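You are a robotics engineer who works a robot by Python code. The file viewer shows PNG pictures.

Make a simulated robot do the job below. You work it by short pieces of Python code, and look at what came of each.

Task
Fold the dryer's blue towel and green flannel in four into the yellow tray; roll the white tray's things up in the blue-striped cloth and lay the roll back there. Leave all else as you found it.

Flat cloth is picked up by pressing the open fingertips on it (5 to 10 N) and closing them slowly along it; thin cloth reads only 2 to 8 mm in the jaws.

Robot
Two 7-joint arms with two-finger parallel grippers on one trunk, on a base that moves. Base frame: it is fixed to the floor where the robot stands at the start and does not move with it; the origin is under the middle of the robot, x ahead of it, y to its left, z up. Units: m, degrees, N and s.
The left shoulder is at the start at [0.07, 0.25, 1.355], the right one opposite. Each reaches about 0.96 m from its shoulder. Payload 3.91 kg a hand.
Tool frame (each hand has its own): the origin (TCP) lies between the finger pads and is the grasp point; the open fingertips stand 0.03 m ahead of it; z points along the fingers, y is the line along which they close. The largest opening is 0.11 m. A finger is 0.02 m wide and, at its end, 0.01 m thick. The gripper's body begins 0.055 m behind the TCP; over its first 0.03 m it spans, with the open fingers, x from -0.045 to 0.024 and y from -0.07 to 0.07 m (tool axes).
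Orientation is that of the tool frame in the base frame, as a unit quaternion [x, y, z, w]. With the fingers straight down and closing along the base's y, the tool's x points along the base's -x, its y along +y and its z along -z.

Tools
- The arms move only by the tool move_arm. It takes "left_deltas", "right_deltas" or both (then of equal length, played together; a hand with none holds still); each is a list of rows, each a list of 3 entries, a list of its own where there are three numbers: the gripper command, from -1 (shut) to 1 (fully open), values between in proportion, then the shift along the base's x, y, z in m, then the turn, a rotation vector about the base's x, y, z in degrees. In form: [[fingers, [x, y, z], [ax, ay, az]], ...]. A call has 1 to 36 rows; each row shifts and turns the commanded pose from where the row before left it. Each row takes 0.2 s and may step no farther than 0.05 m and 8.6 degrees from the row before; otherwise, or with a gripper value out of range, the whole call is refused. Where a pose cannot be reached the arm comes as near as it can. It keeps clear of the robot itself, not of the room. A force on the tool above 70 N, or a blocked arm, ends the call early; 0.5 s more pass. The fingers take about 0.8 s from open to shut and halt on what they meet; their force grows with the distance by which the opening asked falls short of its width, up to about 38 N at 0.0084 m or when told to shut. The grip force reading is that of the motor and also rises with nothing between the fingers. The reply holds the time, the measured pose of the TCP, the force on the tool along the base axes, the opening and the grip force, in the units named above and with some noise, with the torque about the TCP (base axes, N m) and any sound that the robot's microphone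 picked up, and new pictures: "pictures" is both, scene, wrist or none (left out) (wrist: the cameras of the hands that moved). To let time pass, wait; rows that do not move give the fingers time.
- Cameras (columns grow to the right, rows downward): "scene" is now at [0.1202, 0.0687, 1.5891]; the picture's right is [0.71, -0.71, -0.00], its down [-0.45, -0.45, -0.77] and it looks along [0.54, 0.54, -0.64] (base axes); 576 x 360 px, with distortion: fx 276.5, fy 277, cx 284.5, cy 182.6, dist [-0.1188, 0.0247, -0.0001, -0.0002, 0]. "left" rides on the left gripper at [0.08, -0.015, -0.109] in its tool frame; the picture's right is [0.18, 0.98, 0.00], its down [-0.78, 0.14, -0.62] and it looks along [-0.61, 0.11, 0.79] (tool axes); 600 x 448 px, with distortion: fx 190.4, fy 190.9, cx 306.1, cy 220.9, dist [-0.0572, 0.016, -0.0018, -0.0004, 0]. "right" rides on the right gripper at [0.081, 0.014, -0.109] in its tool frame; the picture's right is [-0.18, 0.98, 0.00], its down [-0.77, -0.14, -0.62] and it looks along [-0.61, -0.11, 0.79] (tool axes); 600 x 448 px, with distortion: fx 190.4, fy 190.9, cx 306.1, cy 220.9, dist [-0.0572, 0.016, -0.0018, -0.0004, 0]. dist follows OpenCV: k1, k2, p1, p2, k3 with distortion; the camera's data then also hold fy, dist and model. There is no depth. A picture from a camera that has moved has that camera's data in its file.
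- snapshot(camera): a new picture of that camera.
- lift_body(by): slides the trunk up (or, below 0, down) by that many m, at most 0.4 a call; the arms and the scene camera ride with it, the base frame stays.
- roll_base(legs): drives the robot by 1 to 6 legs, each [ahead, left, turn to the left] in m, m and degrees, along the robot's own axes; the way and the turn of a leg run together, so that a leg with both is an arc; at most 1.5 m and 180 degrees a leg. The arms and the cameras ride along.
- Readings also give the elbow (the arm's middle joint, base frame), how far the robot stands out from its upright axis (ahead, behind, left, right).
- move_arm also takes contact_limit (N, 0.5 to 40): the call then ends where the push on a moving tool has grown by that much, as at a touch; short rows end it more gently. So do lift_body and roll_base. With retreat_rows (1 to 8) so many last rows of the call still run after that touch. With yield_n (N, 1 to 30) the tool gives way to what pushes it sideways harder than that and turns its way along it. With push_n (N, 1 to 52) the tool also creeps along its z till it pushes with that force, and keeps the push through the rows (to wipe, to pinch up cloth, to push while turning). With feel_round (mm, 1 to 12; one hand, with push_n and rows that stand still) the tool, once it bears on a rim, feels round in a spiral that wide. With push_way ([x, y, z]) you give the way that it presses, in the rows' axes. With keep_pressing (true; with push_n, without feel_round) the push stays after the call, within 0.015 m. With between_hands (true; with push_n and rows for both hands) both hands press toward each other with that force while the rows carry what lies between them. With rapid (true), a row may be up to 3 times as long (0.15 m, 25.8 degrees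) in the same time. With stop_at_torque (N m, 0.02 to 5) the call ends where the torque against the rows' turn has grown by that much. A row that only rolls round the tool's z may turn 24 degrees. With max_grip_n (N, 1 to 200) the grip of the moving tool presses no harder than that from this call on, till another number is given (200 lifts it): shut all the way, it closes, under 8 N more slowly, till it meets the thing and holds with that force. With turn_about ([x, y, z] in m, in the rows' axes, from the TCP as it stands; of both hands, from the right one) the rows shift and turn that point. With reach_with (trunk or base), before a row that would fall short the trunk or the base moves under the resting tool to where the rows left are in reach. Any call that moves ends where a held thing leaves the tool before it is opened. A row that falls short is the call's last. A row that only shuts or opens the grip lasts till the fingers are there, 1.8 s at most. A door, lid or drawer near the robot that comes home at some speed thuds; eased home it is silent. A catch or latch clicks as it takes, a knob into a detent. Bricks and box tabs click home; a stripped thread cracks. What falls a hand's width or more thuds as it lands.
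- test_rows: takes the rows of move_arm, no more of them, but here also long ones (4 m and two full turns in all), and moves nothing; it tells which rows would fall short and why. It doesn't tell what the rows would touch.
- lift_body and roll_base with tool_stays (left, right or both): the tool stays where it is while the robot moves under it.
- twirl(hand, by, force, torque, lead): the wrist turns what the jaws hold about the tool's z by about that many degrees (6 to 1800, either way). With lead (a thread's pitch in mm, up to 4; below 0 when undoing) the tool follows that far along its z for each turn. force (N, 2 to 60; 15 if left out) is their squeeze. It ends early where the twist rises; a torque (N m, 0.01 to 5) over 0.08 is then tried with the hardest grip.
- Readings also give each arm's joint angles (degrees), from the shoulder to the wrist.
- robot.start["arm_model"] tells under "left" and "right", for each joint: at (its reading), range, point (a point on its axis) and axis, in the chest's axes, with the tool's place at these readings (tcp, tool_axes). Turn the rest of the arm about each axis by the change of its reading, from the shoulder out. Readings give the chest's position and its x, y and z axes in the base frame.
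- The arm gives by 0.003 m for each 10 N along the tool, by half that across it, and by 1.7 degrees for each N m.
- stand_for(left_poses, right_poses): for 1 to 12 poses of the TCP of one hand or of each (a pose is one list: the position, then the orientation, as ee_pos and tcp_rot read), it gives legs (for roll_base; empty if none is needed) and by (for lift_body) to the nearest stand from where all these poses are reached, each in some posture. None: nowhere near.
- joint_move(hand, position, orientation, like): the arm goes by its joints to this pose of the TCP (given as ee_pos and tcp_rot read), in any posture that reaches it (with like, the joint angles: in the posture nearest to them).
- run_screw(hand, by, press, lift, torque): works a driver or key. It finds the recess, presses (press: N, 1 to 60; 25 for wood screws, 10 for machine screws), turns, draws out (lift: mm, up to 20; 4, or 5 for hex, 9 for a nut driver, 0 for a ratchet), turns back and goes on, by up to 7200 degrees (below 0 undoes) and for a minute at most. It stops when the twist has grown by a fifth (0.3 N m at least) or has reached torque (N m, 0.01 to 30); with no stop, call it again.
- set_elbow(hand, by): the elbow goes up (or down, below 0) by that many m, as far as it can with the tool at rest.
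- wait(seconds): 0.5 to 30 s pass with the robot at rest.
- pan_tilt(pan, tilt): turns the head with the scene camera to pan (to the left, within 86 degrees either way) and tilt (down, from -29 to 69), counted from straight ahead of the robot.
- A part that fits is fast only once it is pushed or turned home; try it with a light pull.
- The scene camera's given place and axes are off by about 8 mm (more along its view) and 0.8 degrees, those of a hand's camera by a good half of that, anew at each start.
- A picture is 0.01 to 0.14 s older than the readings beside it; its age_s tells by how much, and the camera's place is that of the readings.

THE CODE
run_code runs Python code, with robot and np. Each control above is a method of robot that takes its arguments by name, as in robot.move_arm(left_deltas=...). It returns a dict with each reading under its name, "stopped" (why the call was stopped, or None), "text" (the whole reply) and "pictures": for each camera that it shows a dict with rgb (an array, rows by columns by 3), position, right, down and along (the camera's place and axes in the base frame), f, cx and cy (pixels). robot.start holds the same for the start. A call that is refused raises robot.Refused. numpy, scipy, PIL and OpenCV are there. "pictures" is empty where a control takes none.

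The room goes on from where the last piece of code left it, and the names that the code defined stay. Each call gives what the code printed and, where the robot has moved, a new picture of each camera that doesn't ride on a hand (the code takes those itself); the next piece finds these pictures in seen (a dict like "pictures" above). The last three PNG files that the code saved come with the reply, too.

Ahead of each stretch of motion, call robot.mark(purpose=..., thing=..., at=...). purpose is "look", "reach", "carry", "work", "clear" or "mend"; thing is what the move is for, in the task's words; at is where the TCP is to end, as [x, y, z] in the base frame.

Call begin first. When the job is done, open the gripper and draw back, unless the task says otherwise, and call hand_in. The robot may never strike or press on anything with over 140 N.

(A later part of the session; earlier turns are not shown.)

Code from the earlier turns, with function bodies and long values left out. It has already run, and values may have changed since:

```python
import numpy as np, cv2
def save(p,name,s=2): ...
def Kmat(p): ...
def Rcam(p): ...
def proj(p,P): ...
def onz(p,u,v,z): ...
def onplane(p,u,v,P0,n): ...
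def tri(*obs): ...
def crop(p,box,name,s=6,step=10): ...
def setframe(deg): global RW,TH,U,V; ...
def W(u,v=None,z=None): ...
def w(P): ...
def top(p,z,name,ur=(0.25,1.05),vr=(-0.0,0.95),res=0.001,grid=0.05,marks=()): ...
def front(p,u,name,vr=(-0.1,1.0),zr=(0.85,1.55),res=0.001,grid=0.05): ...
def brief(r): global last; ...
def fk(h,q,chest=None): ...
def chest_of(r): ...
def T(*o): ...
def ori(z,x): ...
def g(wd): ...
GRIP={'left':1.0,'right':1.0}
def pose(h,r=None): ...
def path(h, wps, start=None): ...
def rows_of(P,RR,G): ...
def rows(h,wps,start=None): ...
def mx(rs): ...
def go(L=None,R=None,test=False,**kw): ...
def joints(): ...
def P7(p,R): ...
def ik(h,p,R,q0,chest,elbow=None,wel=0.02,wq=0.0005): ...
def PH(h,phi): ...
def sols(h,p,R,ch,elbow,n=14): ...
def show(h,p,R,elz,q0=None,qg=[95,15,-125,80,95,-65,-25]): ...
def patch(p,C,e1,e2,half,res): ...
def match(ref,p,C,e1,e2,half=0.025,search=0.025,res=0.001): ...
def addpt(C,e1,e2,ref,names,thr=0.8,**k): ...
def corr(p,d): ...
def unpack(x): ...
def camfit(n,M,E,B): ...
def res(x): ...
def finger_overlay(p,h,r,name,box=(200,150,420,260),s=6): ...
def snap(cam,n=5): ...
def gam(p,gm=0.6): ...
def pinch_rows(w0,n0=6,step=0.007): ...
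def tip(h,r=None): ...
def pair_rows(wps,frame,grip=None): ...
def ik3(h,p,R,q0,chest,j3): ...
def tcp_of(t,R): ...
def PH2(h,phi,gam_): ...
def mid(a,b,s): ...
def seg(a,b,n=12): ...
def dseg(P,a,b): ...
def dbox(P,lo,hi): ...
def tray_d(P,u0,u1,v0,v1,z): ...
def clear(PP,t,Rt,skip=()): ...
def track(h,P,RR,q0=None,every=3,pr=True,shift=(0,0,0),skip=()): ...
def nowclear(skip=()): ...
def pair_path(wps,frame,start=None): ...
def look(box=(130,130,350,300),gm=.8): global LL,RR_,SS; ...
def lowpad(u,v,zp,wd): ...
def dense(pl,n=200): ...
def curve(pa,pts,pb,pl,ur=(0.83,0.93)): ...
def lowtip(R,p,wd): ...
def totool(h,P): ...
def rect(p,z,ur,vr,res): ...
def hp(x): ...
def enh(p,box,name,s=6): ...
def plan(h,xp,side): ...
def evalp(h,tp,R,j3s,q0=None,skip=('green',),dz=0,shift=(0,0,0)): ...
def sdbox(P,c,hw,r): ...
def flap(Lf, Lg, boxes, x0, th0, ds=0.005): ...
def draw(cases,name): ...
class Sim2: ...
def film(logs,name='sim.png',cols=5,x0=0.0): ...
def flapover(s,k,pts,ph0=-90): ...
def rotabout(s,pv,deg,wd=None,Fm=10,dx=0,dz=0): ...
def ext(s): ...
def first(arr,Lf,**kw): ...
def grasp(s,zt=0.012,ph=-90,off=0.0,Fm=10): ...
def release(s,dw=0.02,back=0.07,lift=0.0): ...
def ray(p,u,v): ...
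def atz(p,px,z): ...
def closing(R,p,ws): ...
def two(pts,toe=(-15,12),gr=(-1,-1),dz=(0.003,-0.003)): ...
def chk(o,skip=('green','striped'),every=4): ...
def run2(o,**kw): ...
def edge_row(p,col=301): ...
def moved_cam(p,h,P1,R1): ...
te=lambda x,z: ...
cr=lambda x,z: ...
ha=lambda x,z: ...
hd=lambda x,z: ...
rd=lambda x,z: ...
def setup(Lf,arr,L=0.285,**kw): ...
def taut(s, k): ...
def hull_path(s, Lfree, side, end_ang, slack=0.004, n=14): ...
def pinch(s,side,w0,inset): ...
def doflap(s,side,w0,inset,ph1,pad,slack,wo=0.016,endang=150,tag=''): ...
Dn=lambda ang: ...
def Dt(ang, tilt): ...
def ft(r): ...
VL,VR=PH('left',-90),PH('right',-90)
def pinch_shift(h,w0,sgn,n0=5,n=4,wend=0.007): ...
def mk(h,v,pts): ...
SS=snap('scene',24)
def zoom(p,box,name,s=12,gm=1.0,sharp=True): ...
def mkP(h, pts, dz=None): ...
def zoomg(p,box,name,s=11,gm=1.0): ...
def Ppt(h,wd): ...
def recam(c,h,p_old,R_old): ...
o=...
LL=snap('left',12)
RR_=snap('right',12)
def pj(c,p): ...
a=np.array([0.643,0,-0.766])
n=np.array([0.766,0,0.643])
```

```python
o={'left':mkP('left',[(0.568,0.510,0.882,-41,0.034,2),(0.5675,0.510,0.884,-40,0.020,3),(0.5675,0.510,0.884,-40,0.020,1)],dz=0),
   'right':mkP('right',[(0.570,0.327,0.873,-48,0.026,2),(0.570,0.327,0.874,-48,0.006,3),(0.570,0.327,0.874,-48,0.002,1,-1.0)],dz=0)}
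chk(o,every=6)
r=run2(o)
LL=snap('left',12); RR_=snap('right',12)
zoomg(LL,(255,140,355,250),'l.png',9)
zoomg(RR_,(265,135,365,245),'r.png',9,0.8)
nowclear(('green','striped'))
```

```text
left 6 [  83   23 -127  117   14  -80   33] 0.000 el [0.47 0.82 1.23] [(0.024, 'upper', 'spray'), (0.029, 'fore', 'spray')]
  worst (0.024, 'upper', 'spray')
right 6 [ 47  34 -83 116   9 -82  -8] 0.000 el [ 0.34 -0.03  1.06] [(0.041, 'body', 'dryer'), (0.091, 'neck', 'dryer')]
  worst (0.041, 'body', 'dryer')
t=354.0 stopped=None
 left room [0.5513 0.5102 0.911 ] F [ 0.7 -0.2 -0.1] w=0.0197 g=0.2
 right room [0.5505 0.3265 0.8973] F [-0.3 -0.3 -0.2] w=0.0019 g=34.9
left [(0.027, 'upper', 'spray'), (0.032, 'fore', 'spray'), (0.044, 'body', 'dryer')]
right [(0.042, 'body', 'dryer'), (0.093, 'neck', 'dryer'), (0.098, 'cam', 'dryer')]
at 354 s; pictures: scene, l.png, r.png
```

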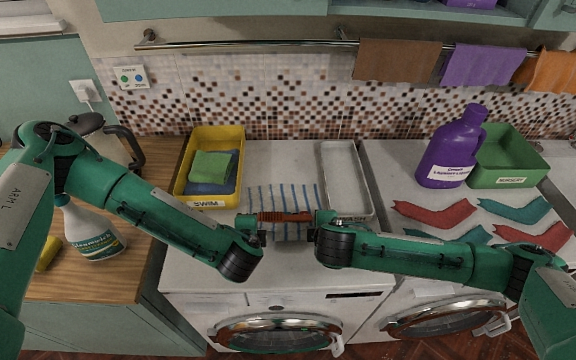

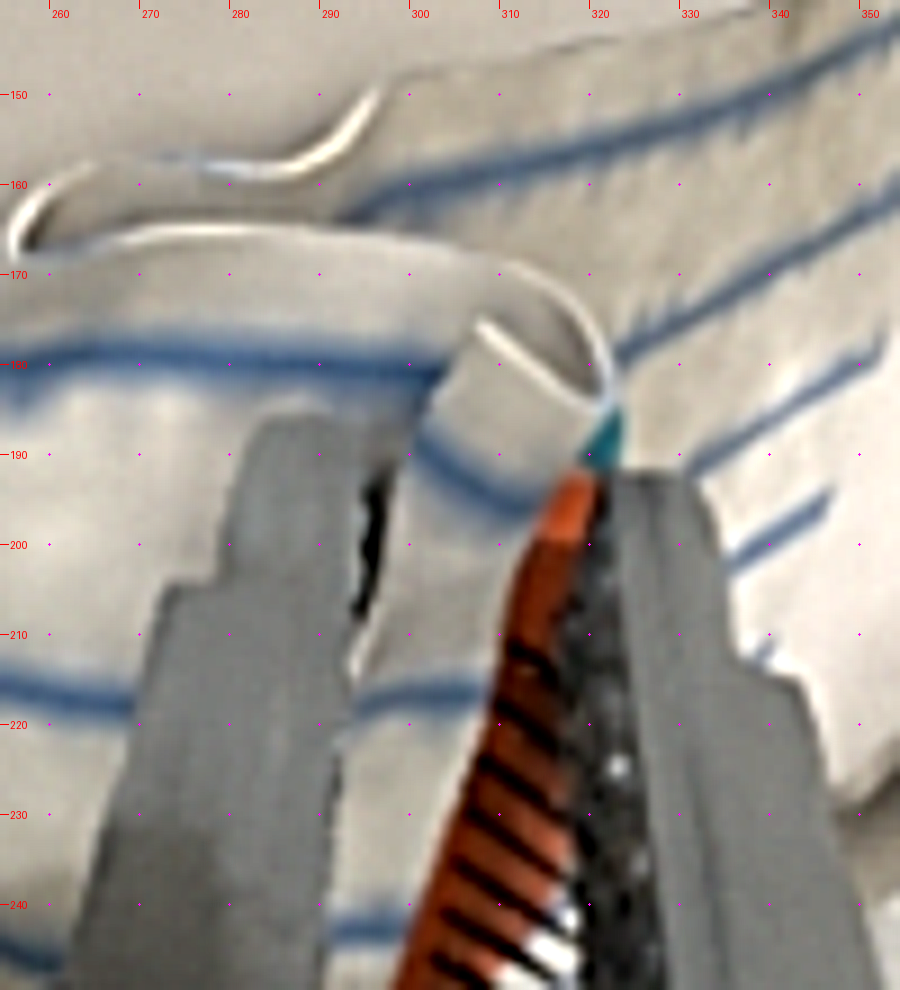

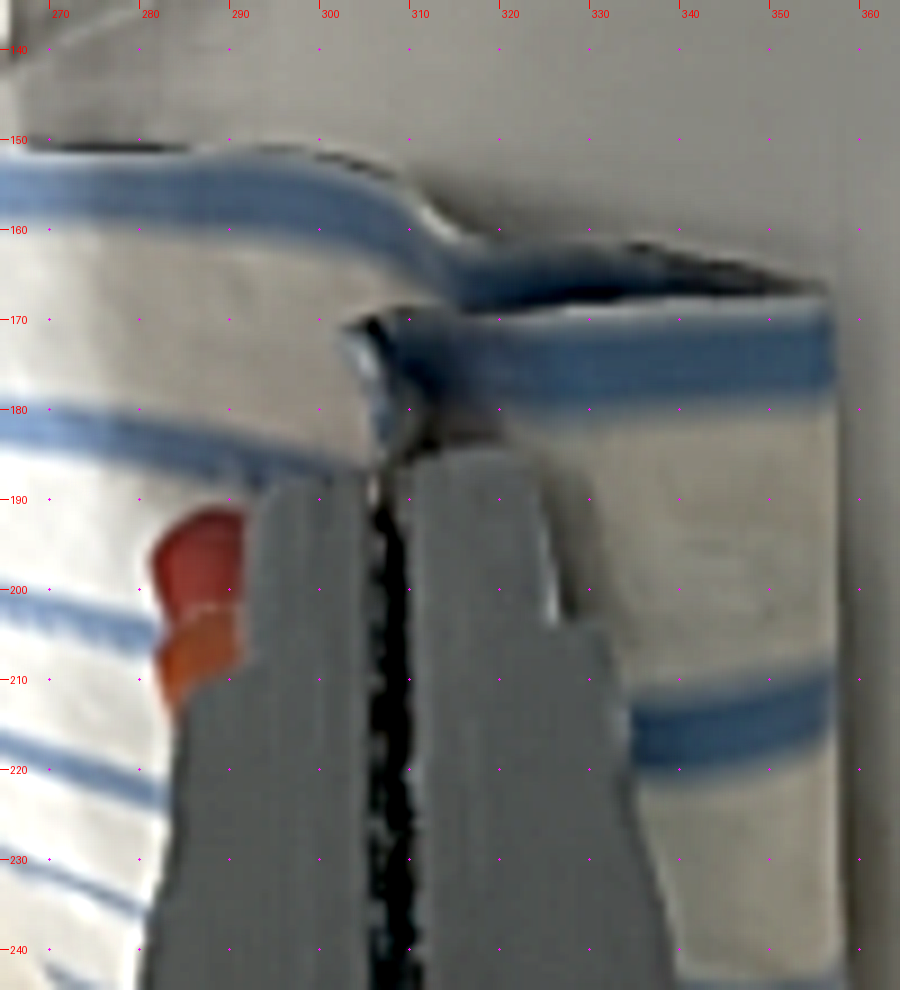

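```python
print(Ppt('left',0.02))
L=rows('left',mkP('left',[(0.5690,0.509,0.8795,-43,0.02,1,GRIP['left']),(0.5735,0.508,0.8765,-46,0.02,2,GRIP['left'])],dz=0))
r=go(L,None)
LL=snap('left',12)
zoomg(LL,(255,140,355,250),'l.png',9)
nowclear(('green','striped')); print(Ppt('left',0.02))
```

```text
[0.5679 0.51   0.8841]
t=354.9 stopped=None
 left room [0.5595 0.5078 0.905 ] F [0.2 0.3 0.2] w=0.0197 g=0.0
 right room [0.5507 0.3265 0.8973] F [-0.1 -0.3 -0.1] w=0.0019 g=34.2
left [(0.032, 'upper', 'spray'), (0.037, 'fore', 'spray'), (0.047, 'body', 'dryer')]
right [(0.042, 'body', 'dryer'), (0.093, 'neck', 'dryer'), (0.098, 'cam', 'dryer')]
[0.5733 0.5079 0.8766]
at 355 s; pictures: scene, l.png
```

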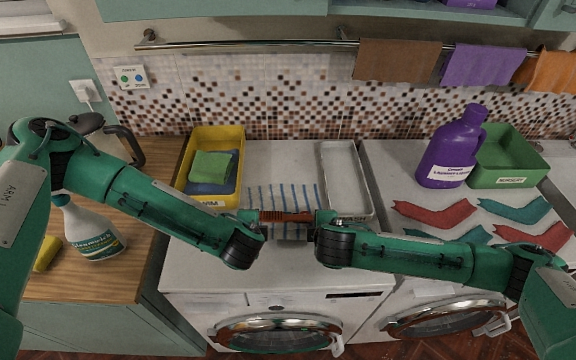

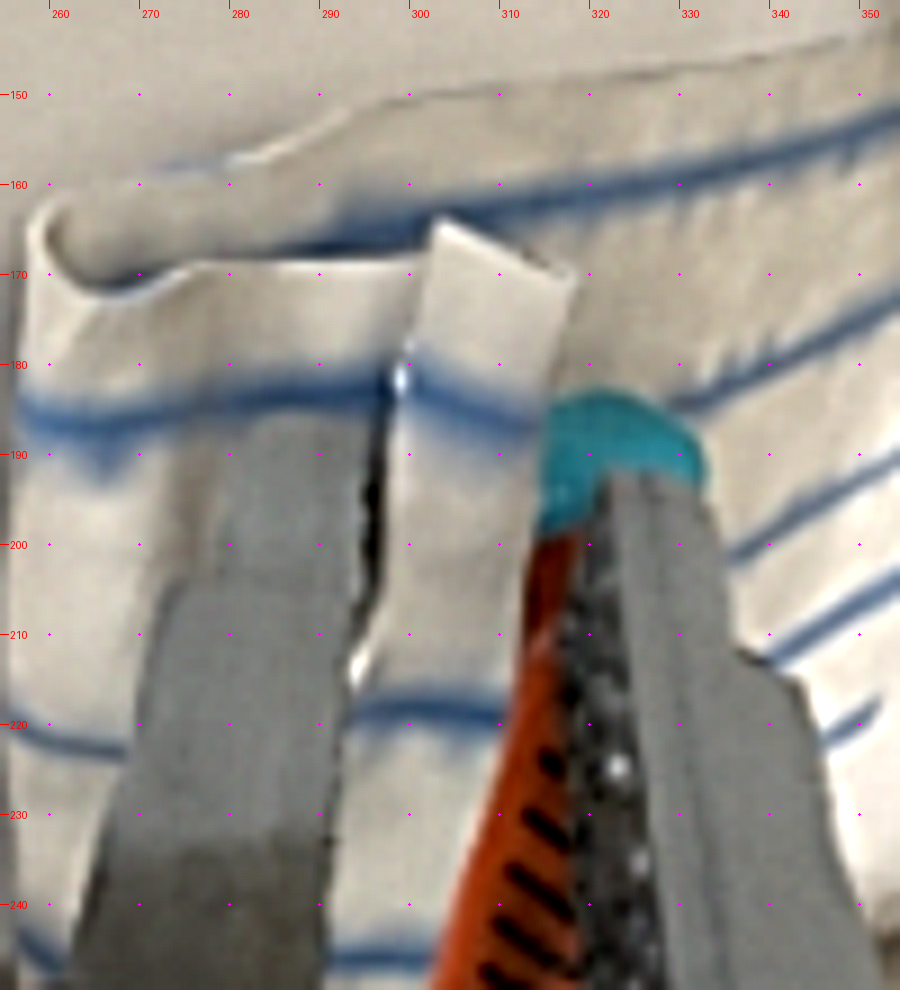

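```python
L=rows('left',mkP('left',[(0.574,0.508,0.8765,-46,0.006,3),(0.574,0.508,0.8765,-46,0.002,1,-1.0)],dz=0))
r=go(L,None)
LL=snap('left',12)
zoomg(LL,(255,140,355,250),'l.png',9)
nowclear(('green','striped')); print(tip('left'),tip('right'))
```

```text
t=356.2 stopped=None
 left room [0.5537 0.5089 0.8999] F [0.6 0.3 1.8] w=0.0019 g=37.3
 right room [0.5505 0.3265 0.8975] F [-0.2 -0.2  0.1] w=0.0019 g=34.6
left [(0.027, 'upper', 'spray'), (0.032, 'fore', 'spray'), (0.043, 'body', 'dryer')]
right [(0.042, 'body', 'dryer'), (0.093, 'neck', 'dryer'), (0.098, 'cam', 'dryer')]
[0.5744 0.5088 0.8782] [0.5706 0.3267 0.8753]
at 356 s; pictures: scene, l.png
```

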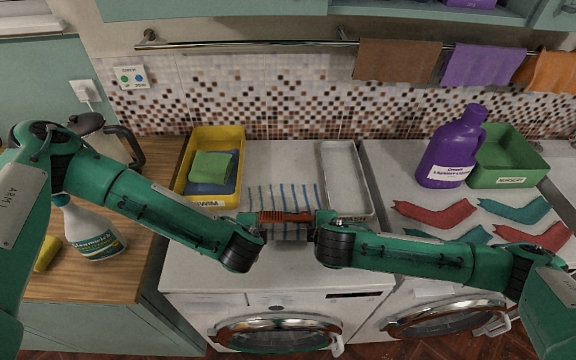

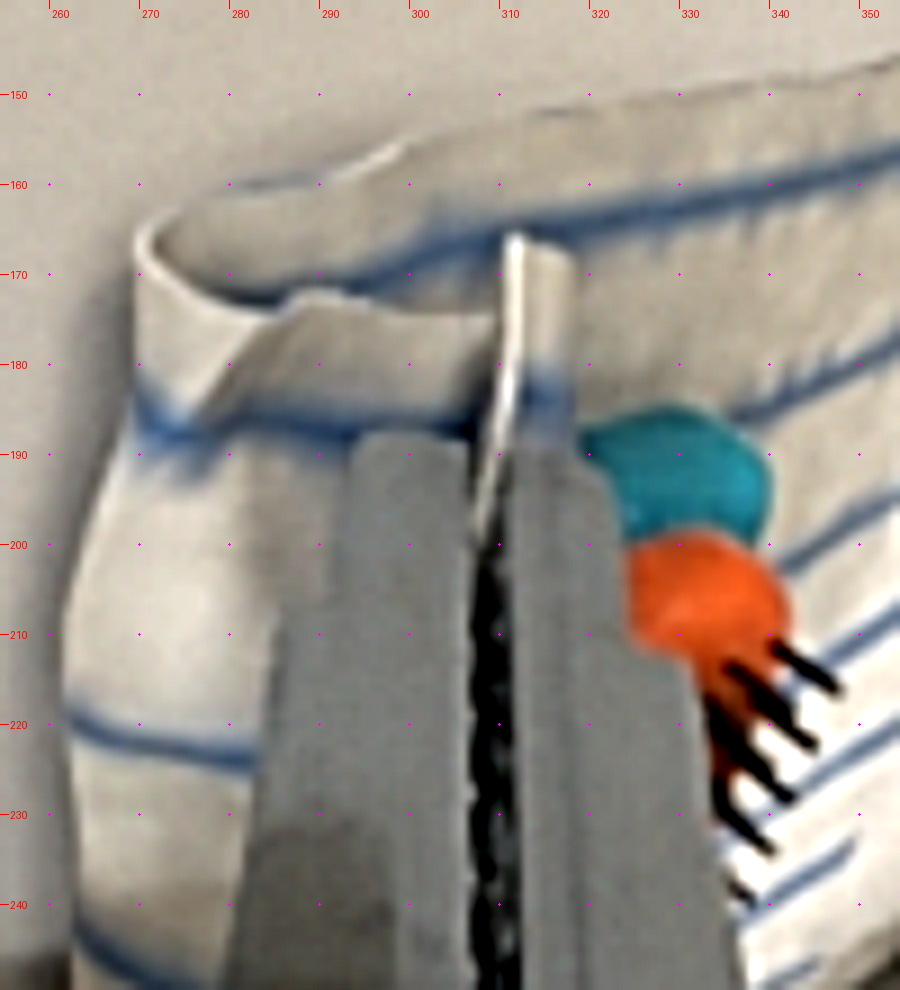

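```python
pts=[(0.571,0.418,0.900,-56,0.0908,2),(0.568,0.418,0.925,-71,0.0905,2),(0.578,0.418,0.942,-86,0.0905,2),(0.600,0.418,0.937,-100,0.0905,2),(0.618,0.418,0.920,-112,0.0905,2)]
o=two(pts,toe=(0,0),dz=(0.002,-0.0025))
chk(o,every=5); run2(o,test=True)
robot.mark(purpose='work',thing='blue-striped cloth: roll the near edge over the things',at=list(W(*o['left'][-1][0])))
r=run2(o)
look(); nowclear(('green','striped'))
```

```text
left 5 [  94   27 -116  108   73  -65   -3] 0.000 el [0.46 0.84 1.31] [(0.086, 'fore', 'spray'), (0.09, 'upper', 'spray')]
left 10 [  85   18 -107   71  109  -84  -40] 0.000 el [0.48 0.78 1.25] [(0.051, 'upper', 'spray'), (0.056, 'fore', 'spray')]
  worst (0.042, 'upper', 'spray')
right 5 [ 56  31 -71 109  52 -95 -21] 0.000 el [ 0.39 -0.01  1.1 ] [(0.144, 'body', 'white'), (0.153, 'body', 'dryer')]
right 10 [  62   18  -67   71   76 -108  -41] 0.000 el [0.43 0.07 1.11] [(0.089, 'body', 'white'), (0.12, 'body', 'dryer')]
  worst (0.06, 'body', 'dryer')
[(np.float64(0.0162), np.float64(7.5), 10), (np.float64(0.0162), np.float64(7.5), 10)]
every row is in reach
t=359.4 stopped=None
 left room [0.6301 0.5086 0.9489] F [-0.2  0.6 -0.4] w=0.0019 g=38.4
 right room [0.6291 0.3282 0.9454] F [-0.1  0.3 -0.4] w=0.0019 g=34.4
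left [(0.061, 'body', 'yellow'), (0.067, 'upper', 'spray'), (0.072, 'fore', 'spray')]
right [(0.091, 'body', 'white'), (0.122, 'body', 'dryer'), (0.135, 'neck', 'white')]
at 359 s; pictures: scene, l.png, r.png, s.png
```

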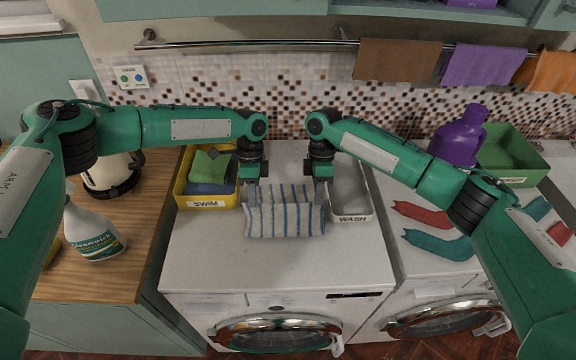

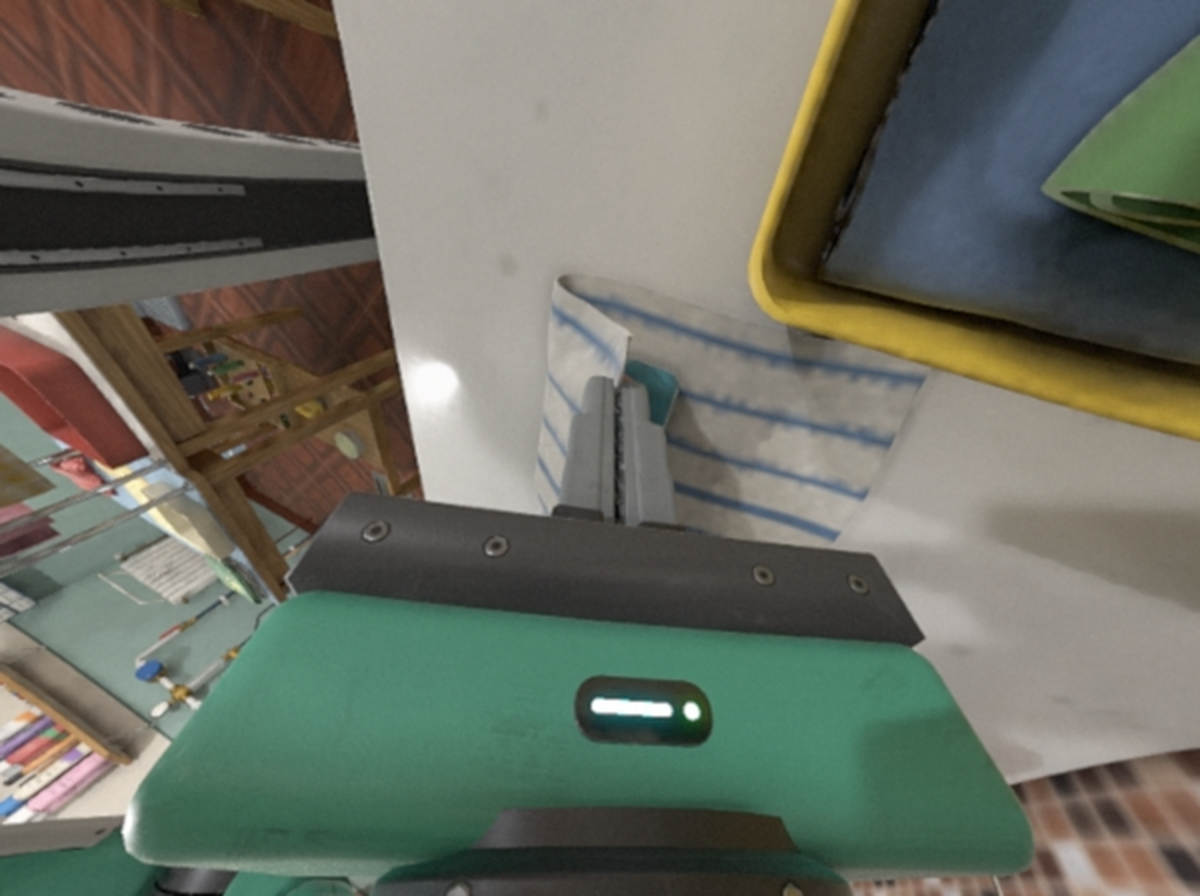

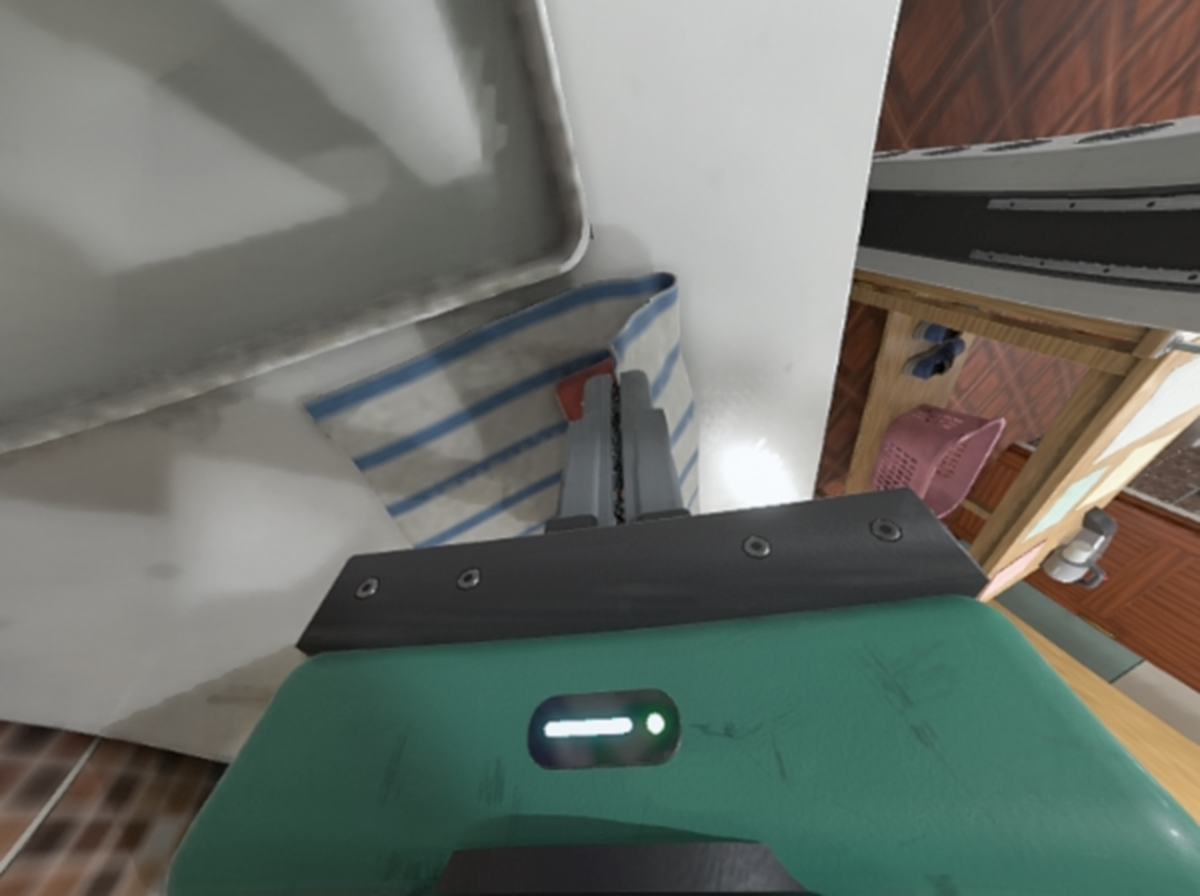

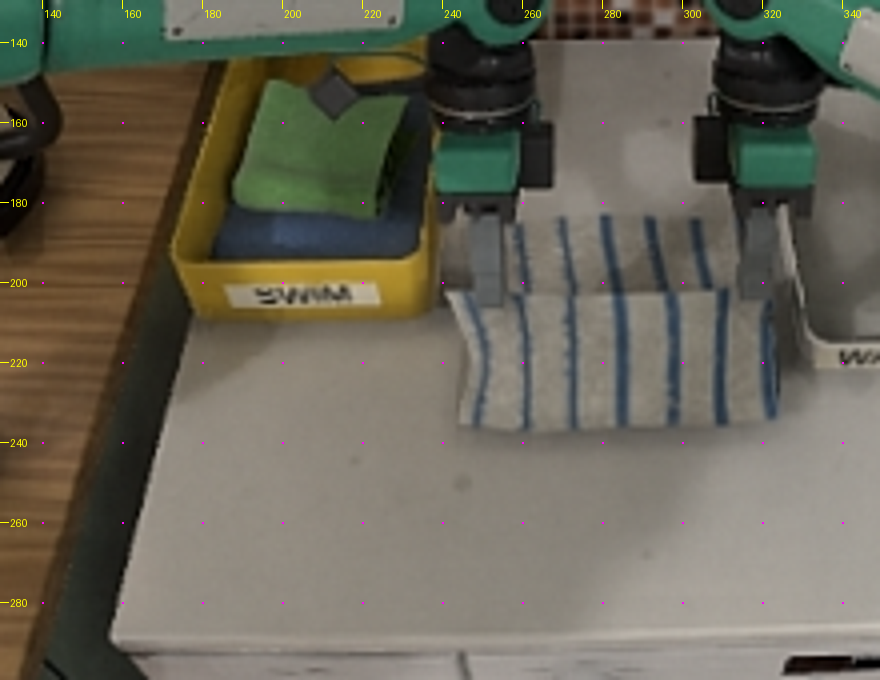

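```python
pts=[(0.629,0.418,0.906,-116,0.090,2),(0.633,0.418,0.888,-118,0.0895,2)]
o=two(pts,toe=(0,0),dz=(0.002,-0.0025))
chk(o,every=4)
robot.mark(purpose='work',thing='blue-striped cloth: lay the near edge down behind the brush',at=list(W(*o['left'][-1][0])))
r=run2(o)
look(); nowclear(('green','striped'))
zoomg(LL,(245,125,365,250),'l.png',8)
zoomg(RR_,(255,125,375,250),'r.png',8,0.8)
crop(SS,(225,175,345,260),'s.png',9,10)
```

```text
left 4 [  82   12 -111   58  116  -87  -48] 0.000 el [0.49 0.74 1.23] [(0.031, 'body', 'yellow'), (0.064, 'cam', 'yellow')]
  worst (0.031, 'body', 'yellow')
right 4 [  65   14  -75   58   83 -105  -47] 0.000 el [0.45 0.1  1.13] [(0.048, 'body', 'white'), (0.078, 'body', 'dryer')]
  worst (0.048, 'body', 'white')
t=360.8 stopped=None
 left room [0.647  0.5077 0.917 ] F [-0.5  0.9  2.2] w=0.0019 g=37.7
 right room [0.6475 0.3287 0.9123] F [-0.2  0.4 -0.3] w=0.0019 g=34.6
left [(0.034, 'body', 'yellow'), (0.062, 'upper', 'spray'), (0.067, 'cam', 'yellow')]
right [(0.051, 'body', 'white'), (0.081, 'body', 'dryer'), (0.099, 'neck', 'white')]
at 361 s; pictures: scene, l.png, r.png, s.png
```

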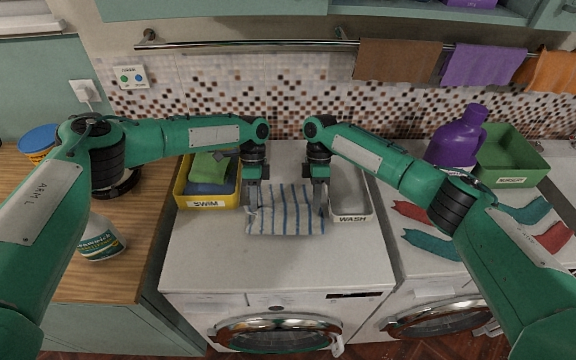

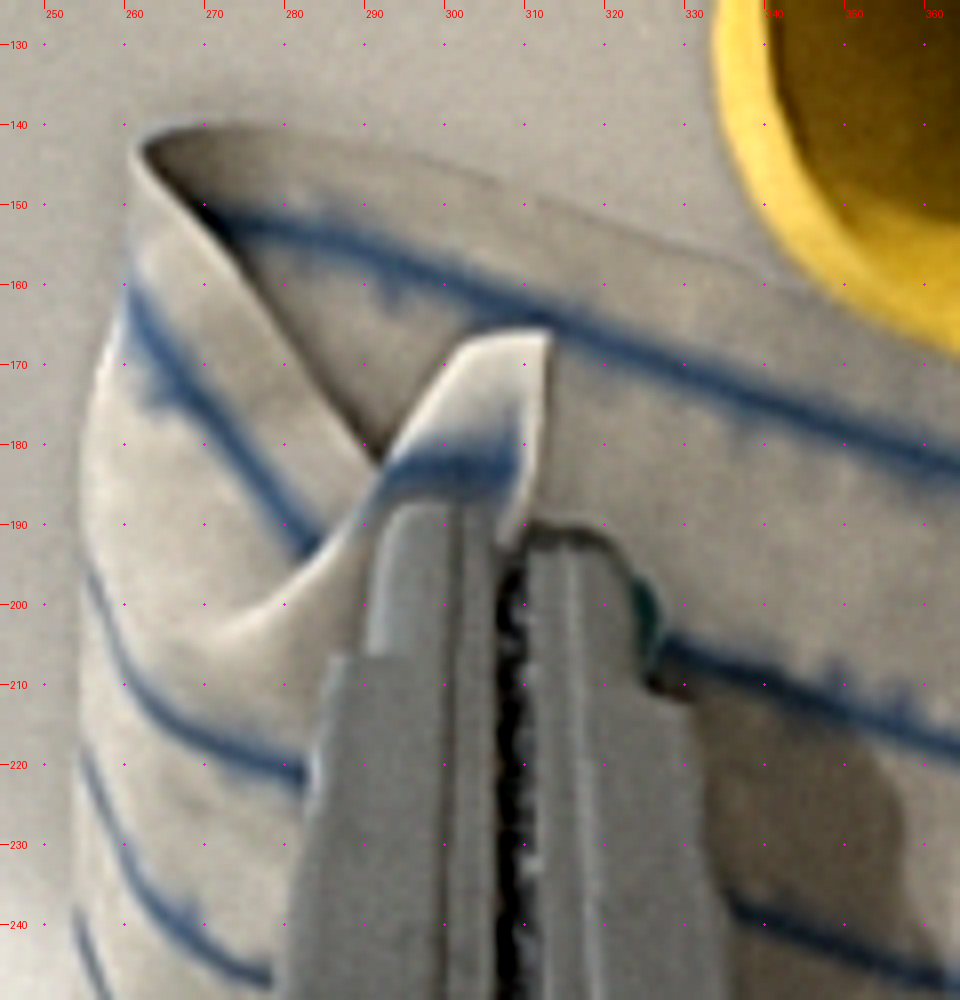

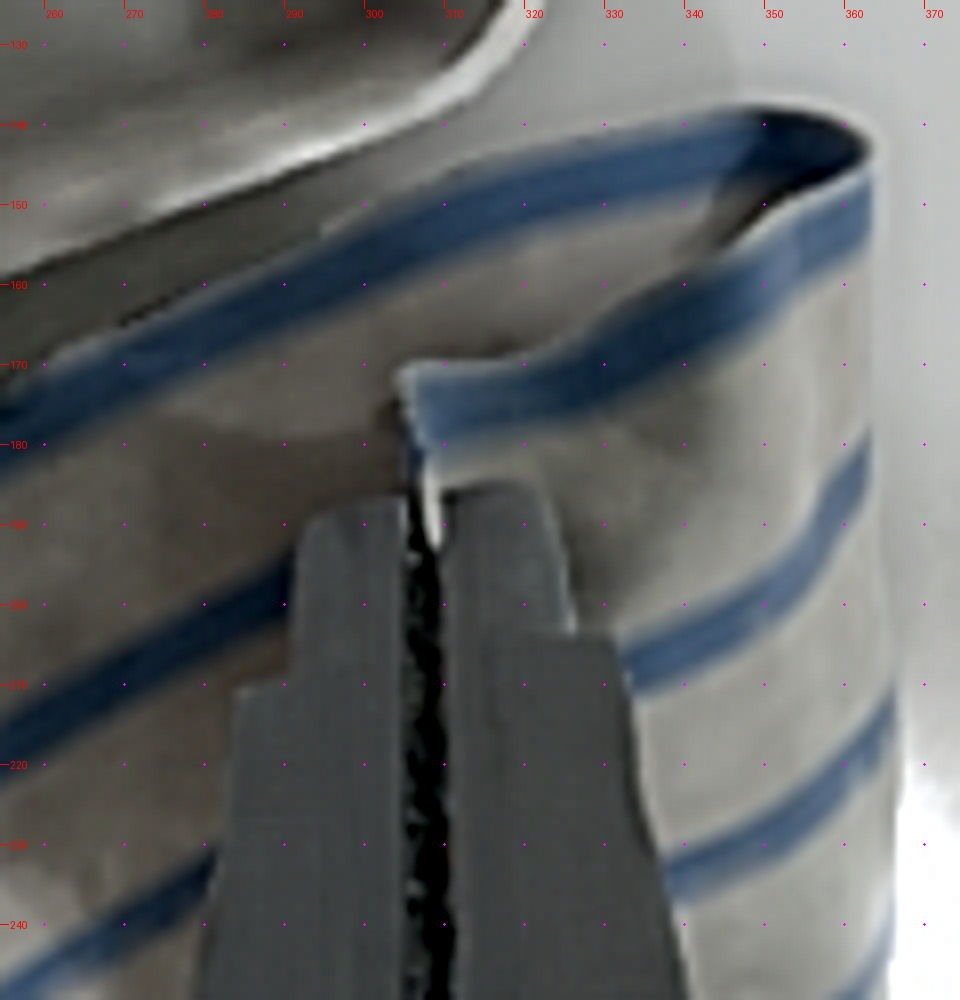

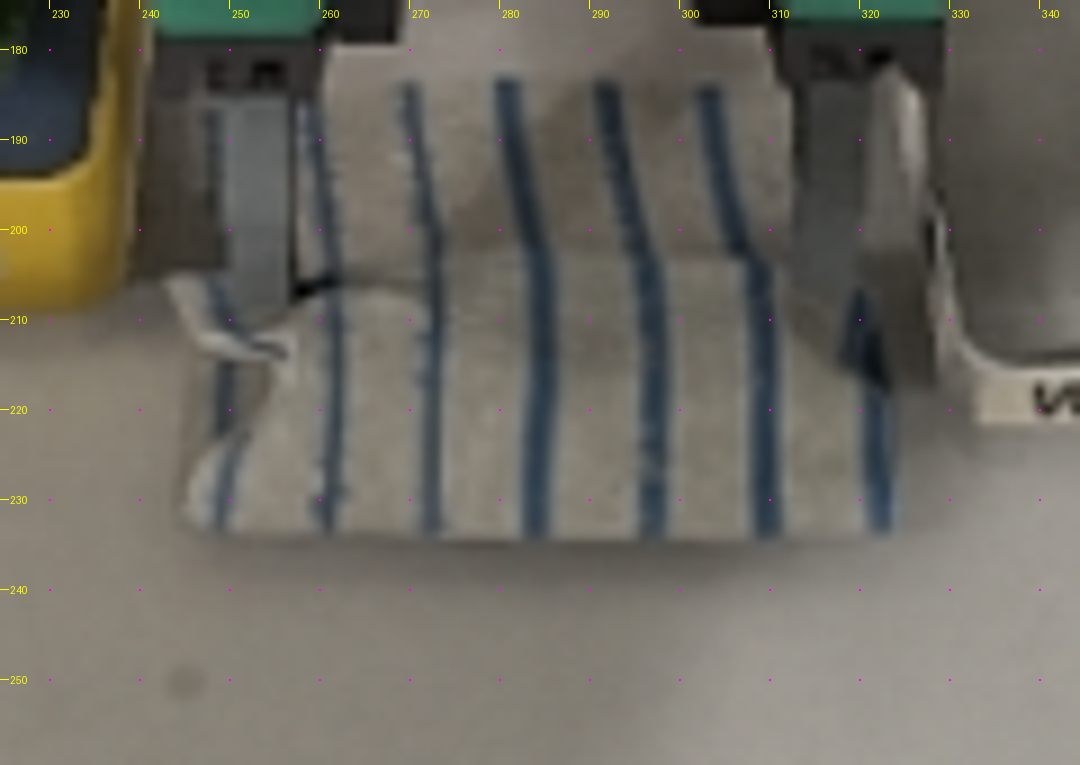

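```python
g17=float(g(0.017))
o={'left':mk('left',0.5077,[(0.634,0.891,-118,g17,1),(0.635,0.891,-118,g17,1),(0.655,0.892,-113,g17,2)]),
   'right':mk('right',0.3287,[(0.634,0.886,-118,g17,1),(0.635,0.886,-118,g17,1),(0.655,0.887,-113,g17,2)])}
o['left']+=mk('left',0.513,[(0.70,0.895,-99,g17,2)])+mk('left',0.517,[(0.732,0.874,-90,g17,3)])
o['right']+=mk('right',0.334,[(0.705,0.890,-99,g17,2)])+mk('right',0.338,[(0.742,0.869,-90,g17,3)])
chk(o,every=3); run2(o,test=True)
```

```text
left 3 [  83   12 -110   58  114  -86  -48] 0.000 el [0.49 0.74 1.23] [(0.033, 'body', 'yellow'), (0.064, 'upper', 'spray')]
left 6 [  86   14 -112   61  104  -74  -45] 0.000 el [0.49 0.75 1.25] [(0.052, 'body', 'yellow'), (0.071, 'upper', 'spray')]
left 9 [  85   13 -114   61   98  -66  -43] 0.000 el [0.49 0.75 1.24] [(0.042, 'body', 'yellow'), (0.066, 'neck', 'yellow')]
  worst (0.031, 'body', 'yellow')
right 3 [  65   14  -74   58   82 -104  -47] 0.000 el [0.45 0.1  1.13] [(0.053, 'body', 'white'), (0.083, 'body', 'dryer')]
right 6 [ 68  14 -76  59  73 -93 -48] 0.000 el [0.45 0.1  1.14] [(0.083, 'body', 'white'), (0.113, 'body', 'dryer')]
right 9 [ 67  13 -77  56  67 -84 -48] 0.000 el [0.46 0.11 1.14] [(0.076, 'body', 'white'), (0.1, 'cam', 'white')]
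  worst (0.048, 'body', 'white')
[(np.float64(0.0195), np.float64(7.0), 9), (np.float64(0.0223), np.float64(7.0), 9)]
every row is in reach
at 361 s; pictures: scene
```

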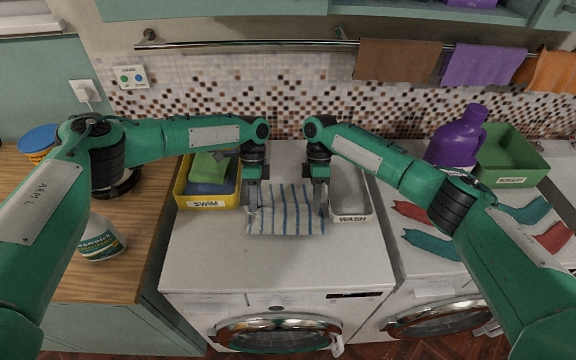

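```python
robot.mark(purpose='reach',thing='blue-striped cloth, far edge',at=list(W(*o['left'][-1][0])))
r=run2(o)
look(); nowclear(('green','striped'))
crop(SS,(225,165,345,250),'s.png',9,10)
```

```text
t=363.7 stopped=None
 left room [0.7312 0.5168 0.9039] F [0.1 0.4 0. ] w=0.0167 g=0.1
 right room [0.7418 0.3385 0.8987] F [-0.4  0.  -0.2] w=0.0167 g=0.1
left [(0.044, 'body', 'yellow'), (0.067, 'upper', 'spray'), (0.069, 'cam', 'yellow')]
right [(0.077, 'body', 'white'), (0.101, 'neck', 'white'), (0.102, 'cam', 'white')]
at 364 s; pictures: scene, l.png, r.png, s.png
```

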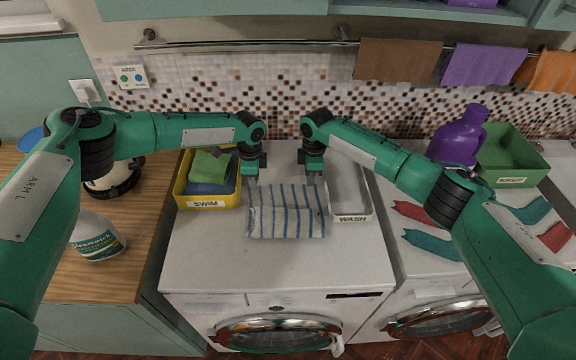

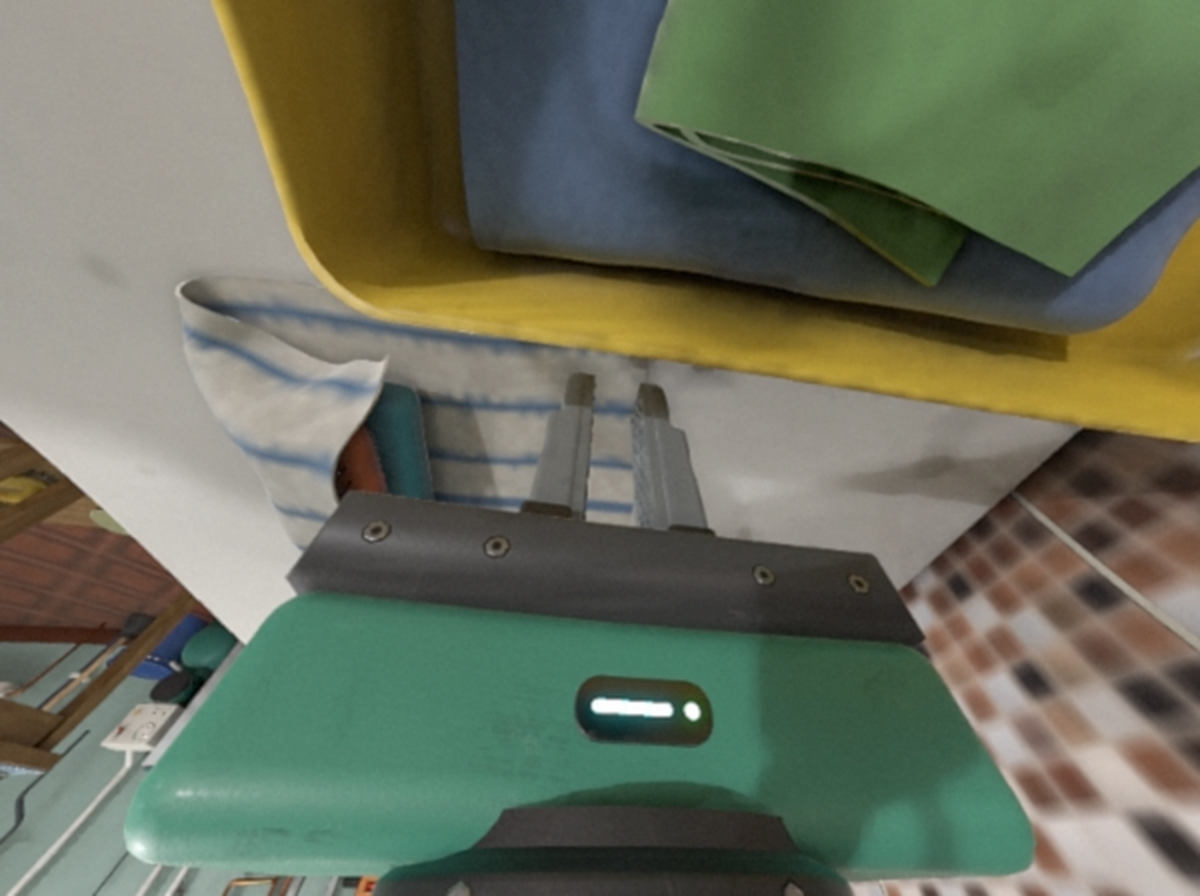

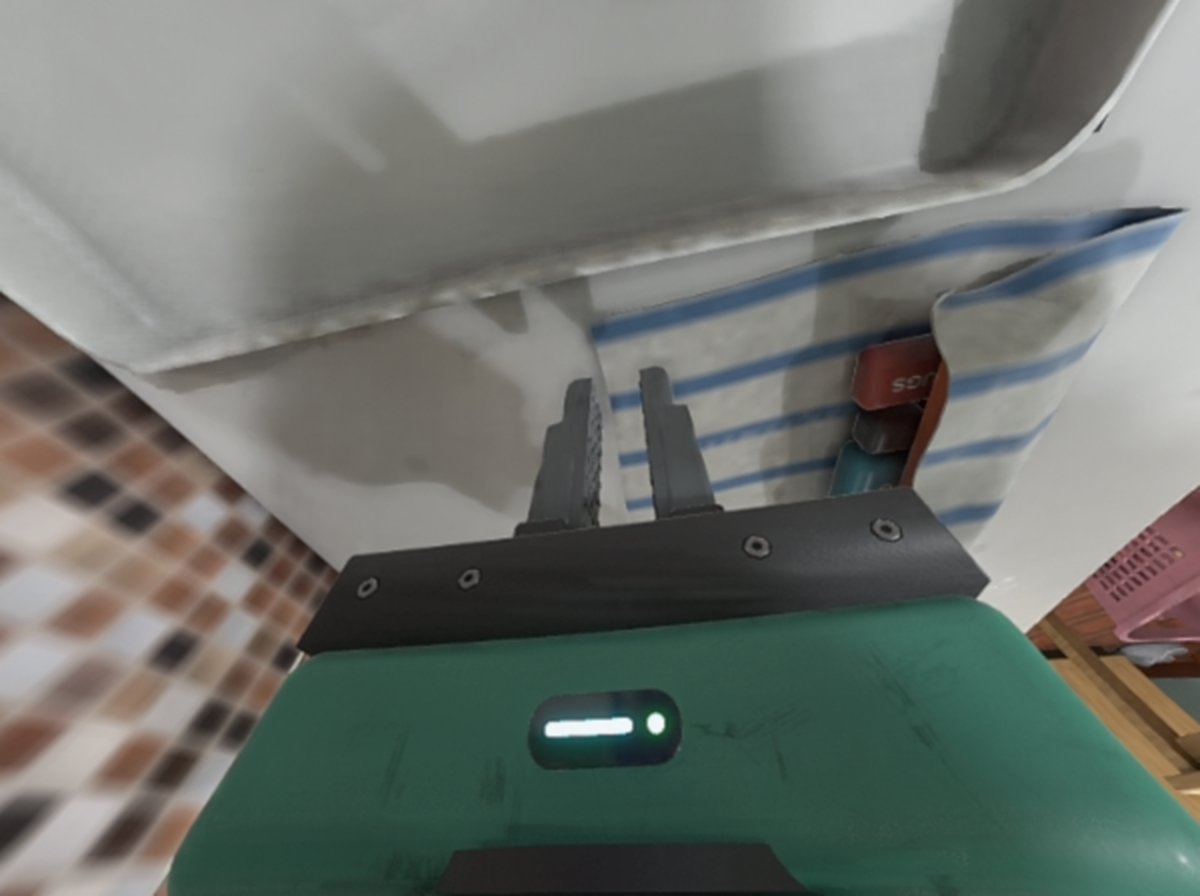

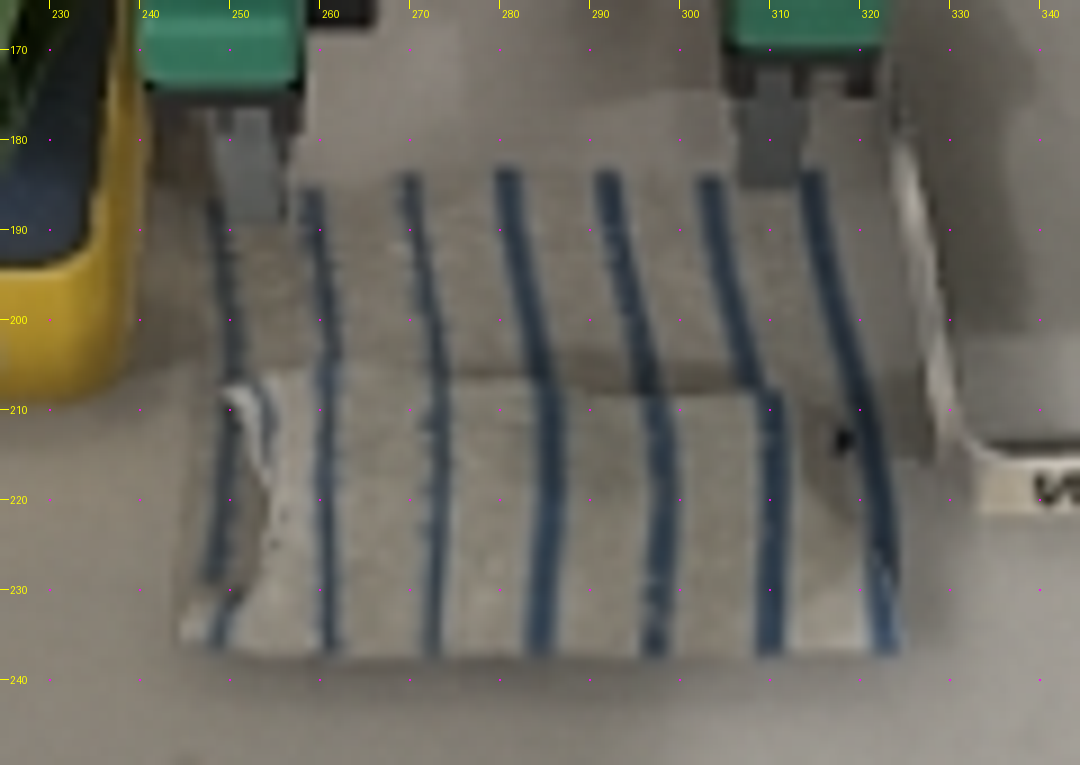

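```python
LL=snap('left',16); RR_=snap('right',16)
zoomg(LL,(270,160,360,270),'l.png',9)
zoomg(RR_,(265,150,355,270),'r.png',8,0.9)
for x,y in ((295.5,163),(303,198),(309,231),(312.5,251)): print('R',w(onz(RR_,x,y,0.8486)))
print(tip('left'),tip('right'))
print('inner edge R s6',T((RR_,474.5,193),(SS,310,208))); print('inner edge R s5',T((RR_,461,231),(SS,297.5,208.3)))
print('inner edge L s2',T((LL,168,235),(SS,261,205.3)));  print('inner corner L',T((LL,194,178),(SS,249.5,208)))
```

```text
R [0.7501 0.3177 0.8486]
R [0.7502 0.3532 0.8486]
R [0.7515 0.3961 0.8486]
R [0.7527 0.4287 0.8486]
[0.7312 0.5168 0.8739] [0.7417 0.3386 0.8687]
inner edge R s6 (array([0.6253, 0.3452, 0.894 ]), [0.0021, 0.0021])
inner edge R s5 (array([0.6237, 0.3808, 0.8949]), [0.0019, 0.0019])
inner edge L s2 (array([0.6282, 0.4839, 0.9049]), [0.0004, 0.0004])
inner corner L (array([0.641 , 0.5195, 0.8754]), [0.0006, 0.0006])
at 364 s; pictures: l.png, r.png
```

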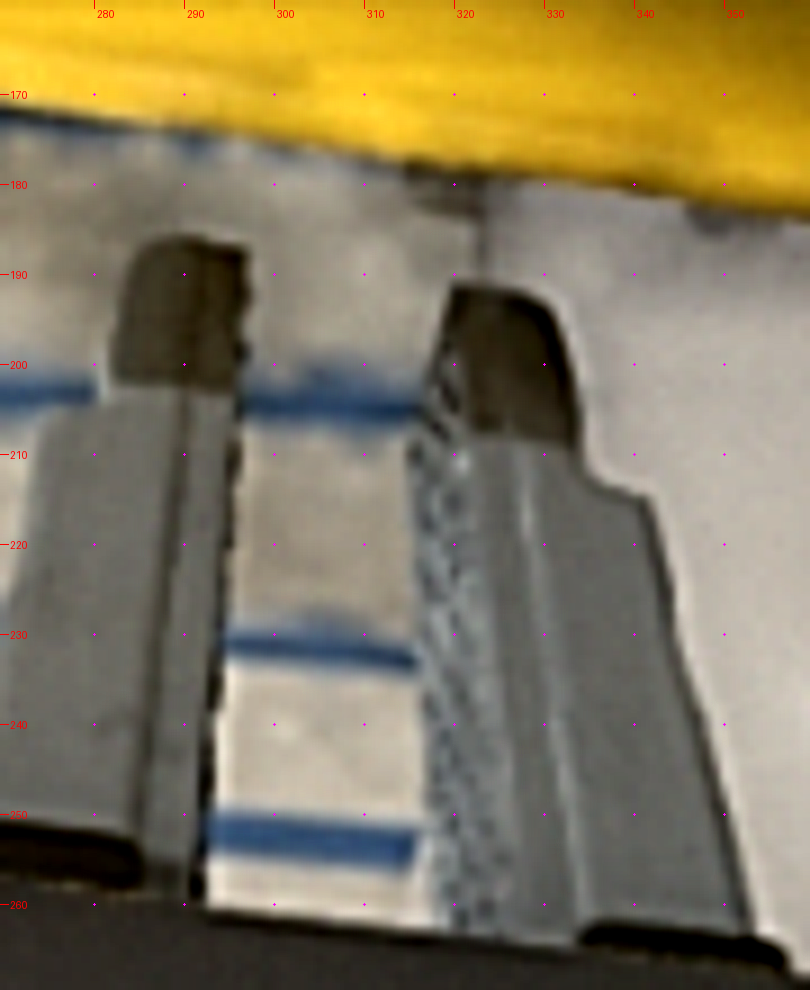

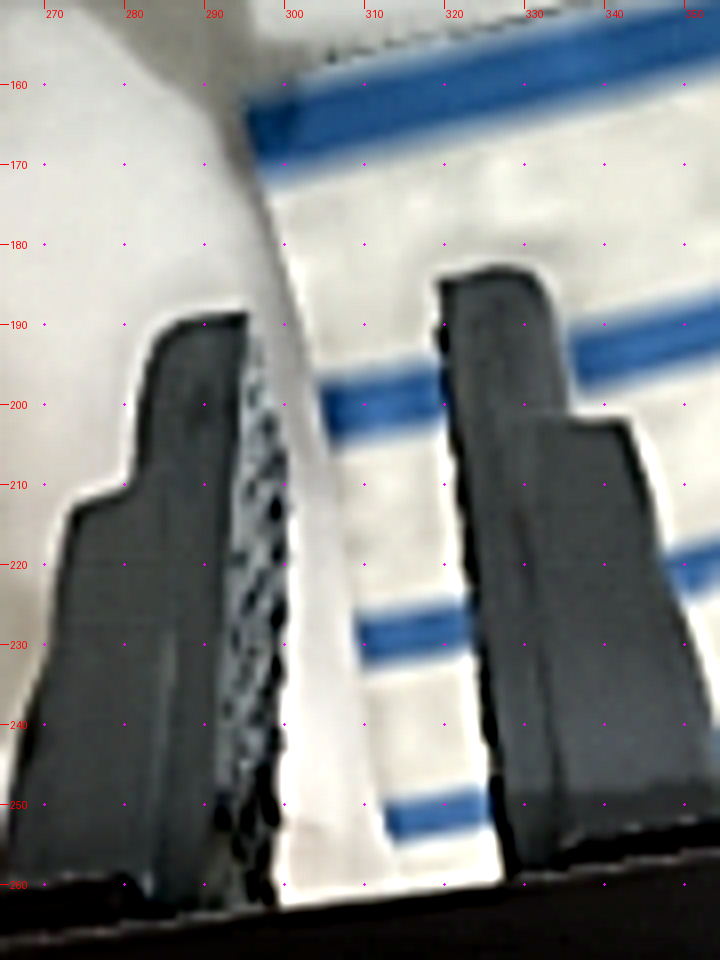

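```python
for x,y in ((323.3,182),(323,189),(315.5,253)): print('L',w(onz(LL,x,y,0.8531)))
for x,y in ((299,177),(301,186),(303.8,198)): print('R',w(onz(RR_,x,y,0.8486)))
# check the camera against the fingers themselves
for h,c in (('left',LL),('right',RR_)):
    t=tip(h); s=1 if h=='left' else -1
    print(h,[pj(c,t+np.array([du,s*0.01,0])) for du in (-0.00835,0.00835)])
for x,y in ((259,185.3),(269.7,183.7),(280.7,183.2),(292,183.6),(303.3,184),(314.6,183.5)): print('S',w(onz(SS,x,y,0.851)))
```

```text
L [0.7444 0.5235 0.8531]
L [0.7458 0.5165 0.8531]
L [0.7565 0.431  0.8531]
R [0.7497 0.331  0.8486]
R [0.7497 0.3402 0.8486]
R [0.7495 0.3533 0.8486]
left [array([299.5, 185.7]), array([320.1, 189. ])]
right [array([317.9, 181.9]), array([297.4, 185.3])]
S [0.7501 0.4982 0.851 ]
S [0.7569 0.464  0.851 ]
S [0.7589 0.4286 0.851 ]
S [0.7571 0.3921 0.851 ]
S [0.7552 0.3557 0.851 ]
S [0.7572 0.3189 0.851 ]
at 364 s; pictures: none, as the robot has not moved
```

```python
robot.mark(purpose='reach',thing='blue-striped cloth, far edge',at=list(W(0.7327,0.517,0.883)))
L=rows('left',[((0.7325,0.5165,0.892),VL,GRIP['left'],2),((0.7325,0.5165,0.881),VL,GRIP['left'],3)])
R=rows('right',[((0.7358,0.3385,0.8875),VR,GRIP['right'],2),((0.7358,0.3385,0.8765),VR,GRIP['right'],3)])
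r=go(L,R,contact_limit=3)
LL=snap('left',12); RR_=snap('right',12)
zoomg(LL,(270,160,360,270),'l.png',9)
zoomg(RR_,(265,150,355,270),'r.png',8,0.9)
nowclear(('green','striped'))
```

```text
t=365.5 stopped=stopped in row 5 (left hand): the force on the tool changed by as much as was asked; the commanded pose now lies on the row's line, as far along as the tool got
 left room [0.7327 0.5167 0.8847] F [0.4 0.4 0.8] w=0.0167 g=0.0
 right room [0.7365 0.3382 0.8798] F [-0.1  0.  -0.4] w=0.0167 g=0.1
left [(0.03, 'body', 'yellow'), (0.052, 'cam', 'yellow'), (0.052, 'neck', 'yellow')]
right [(0.059, 'body', 'white'), (0.084, 'cam', 'white'), (0.084, 'neck', 'white')]
at 365 s; pictures: scene, l.png, r.png
```

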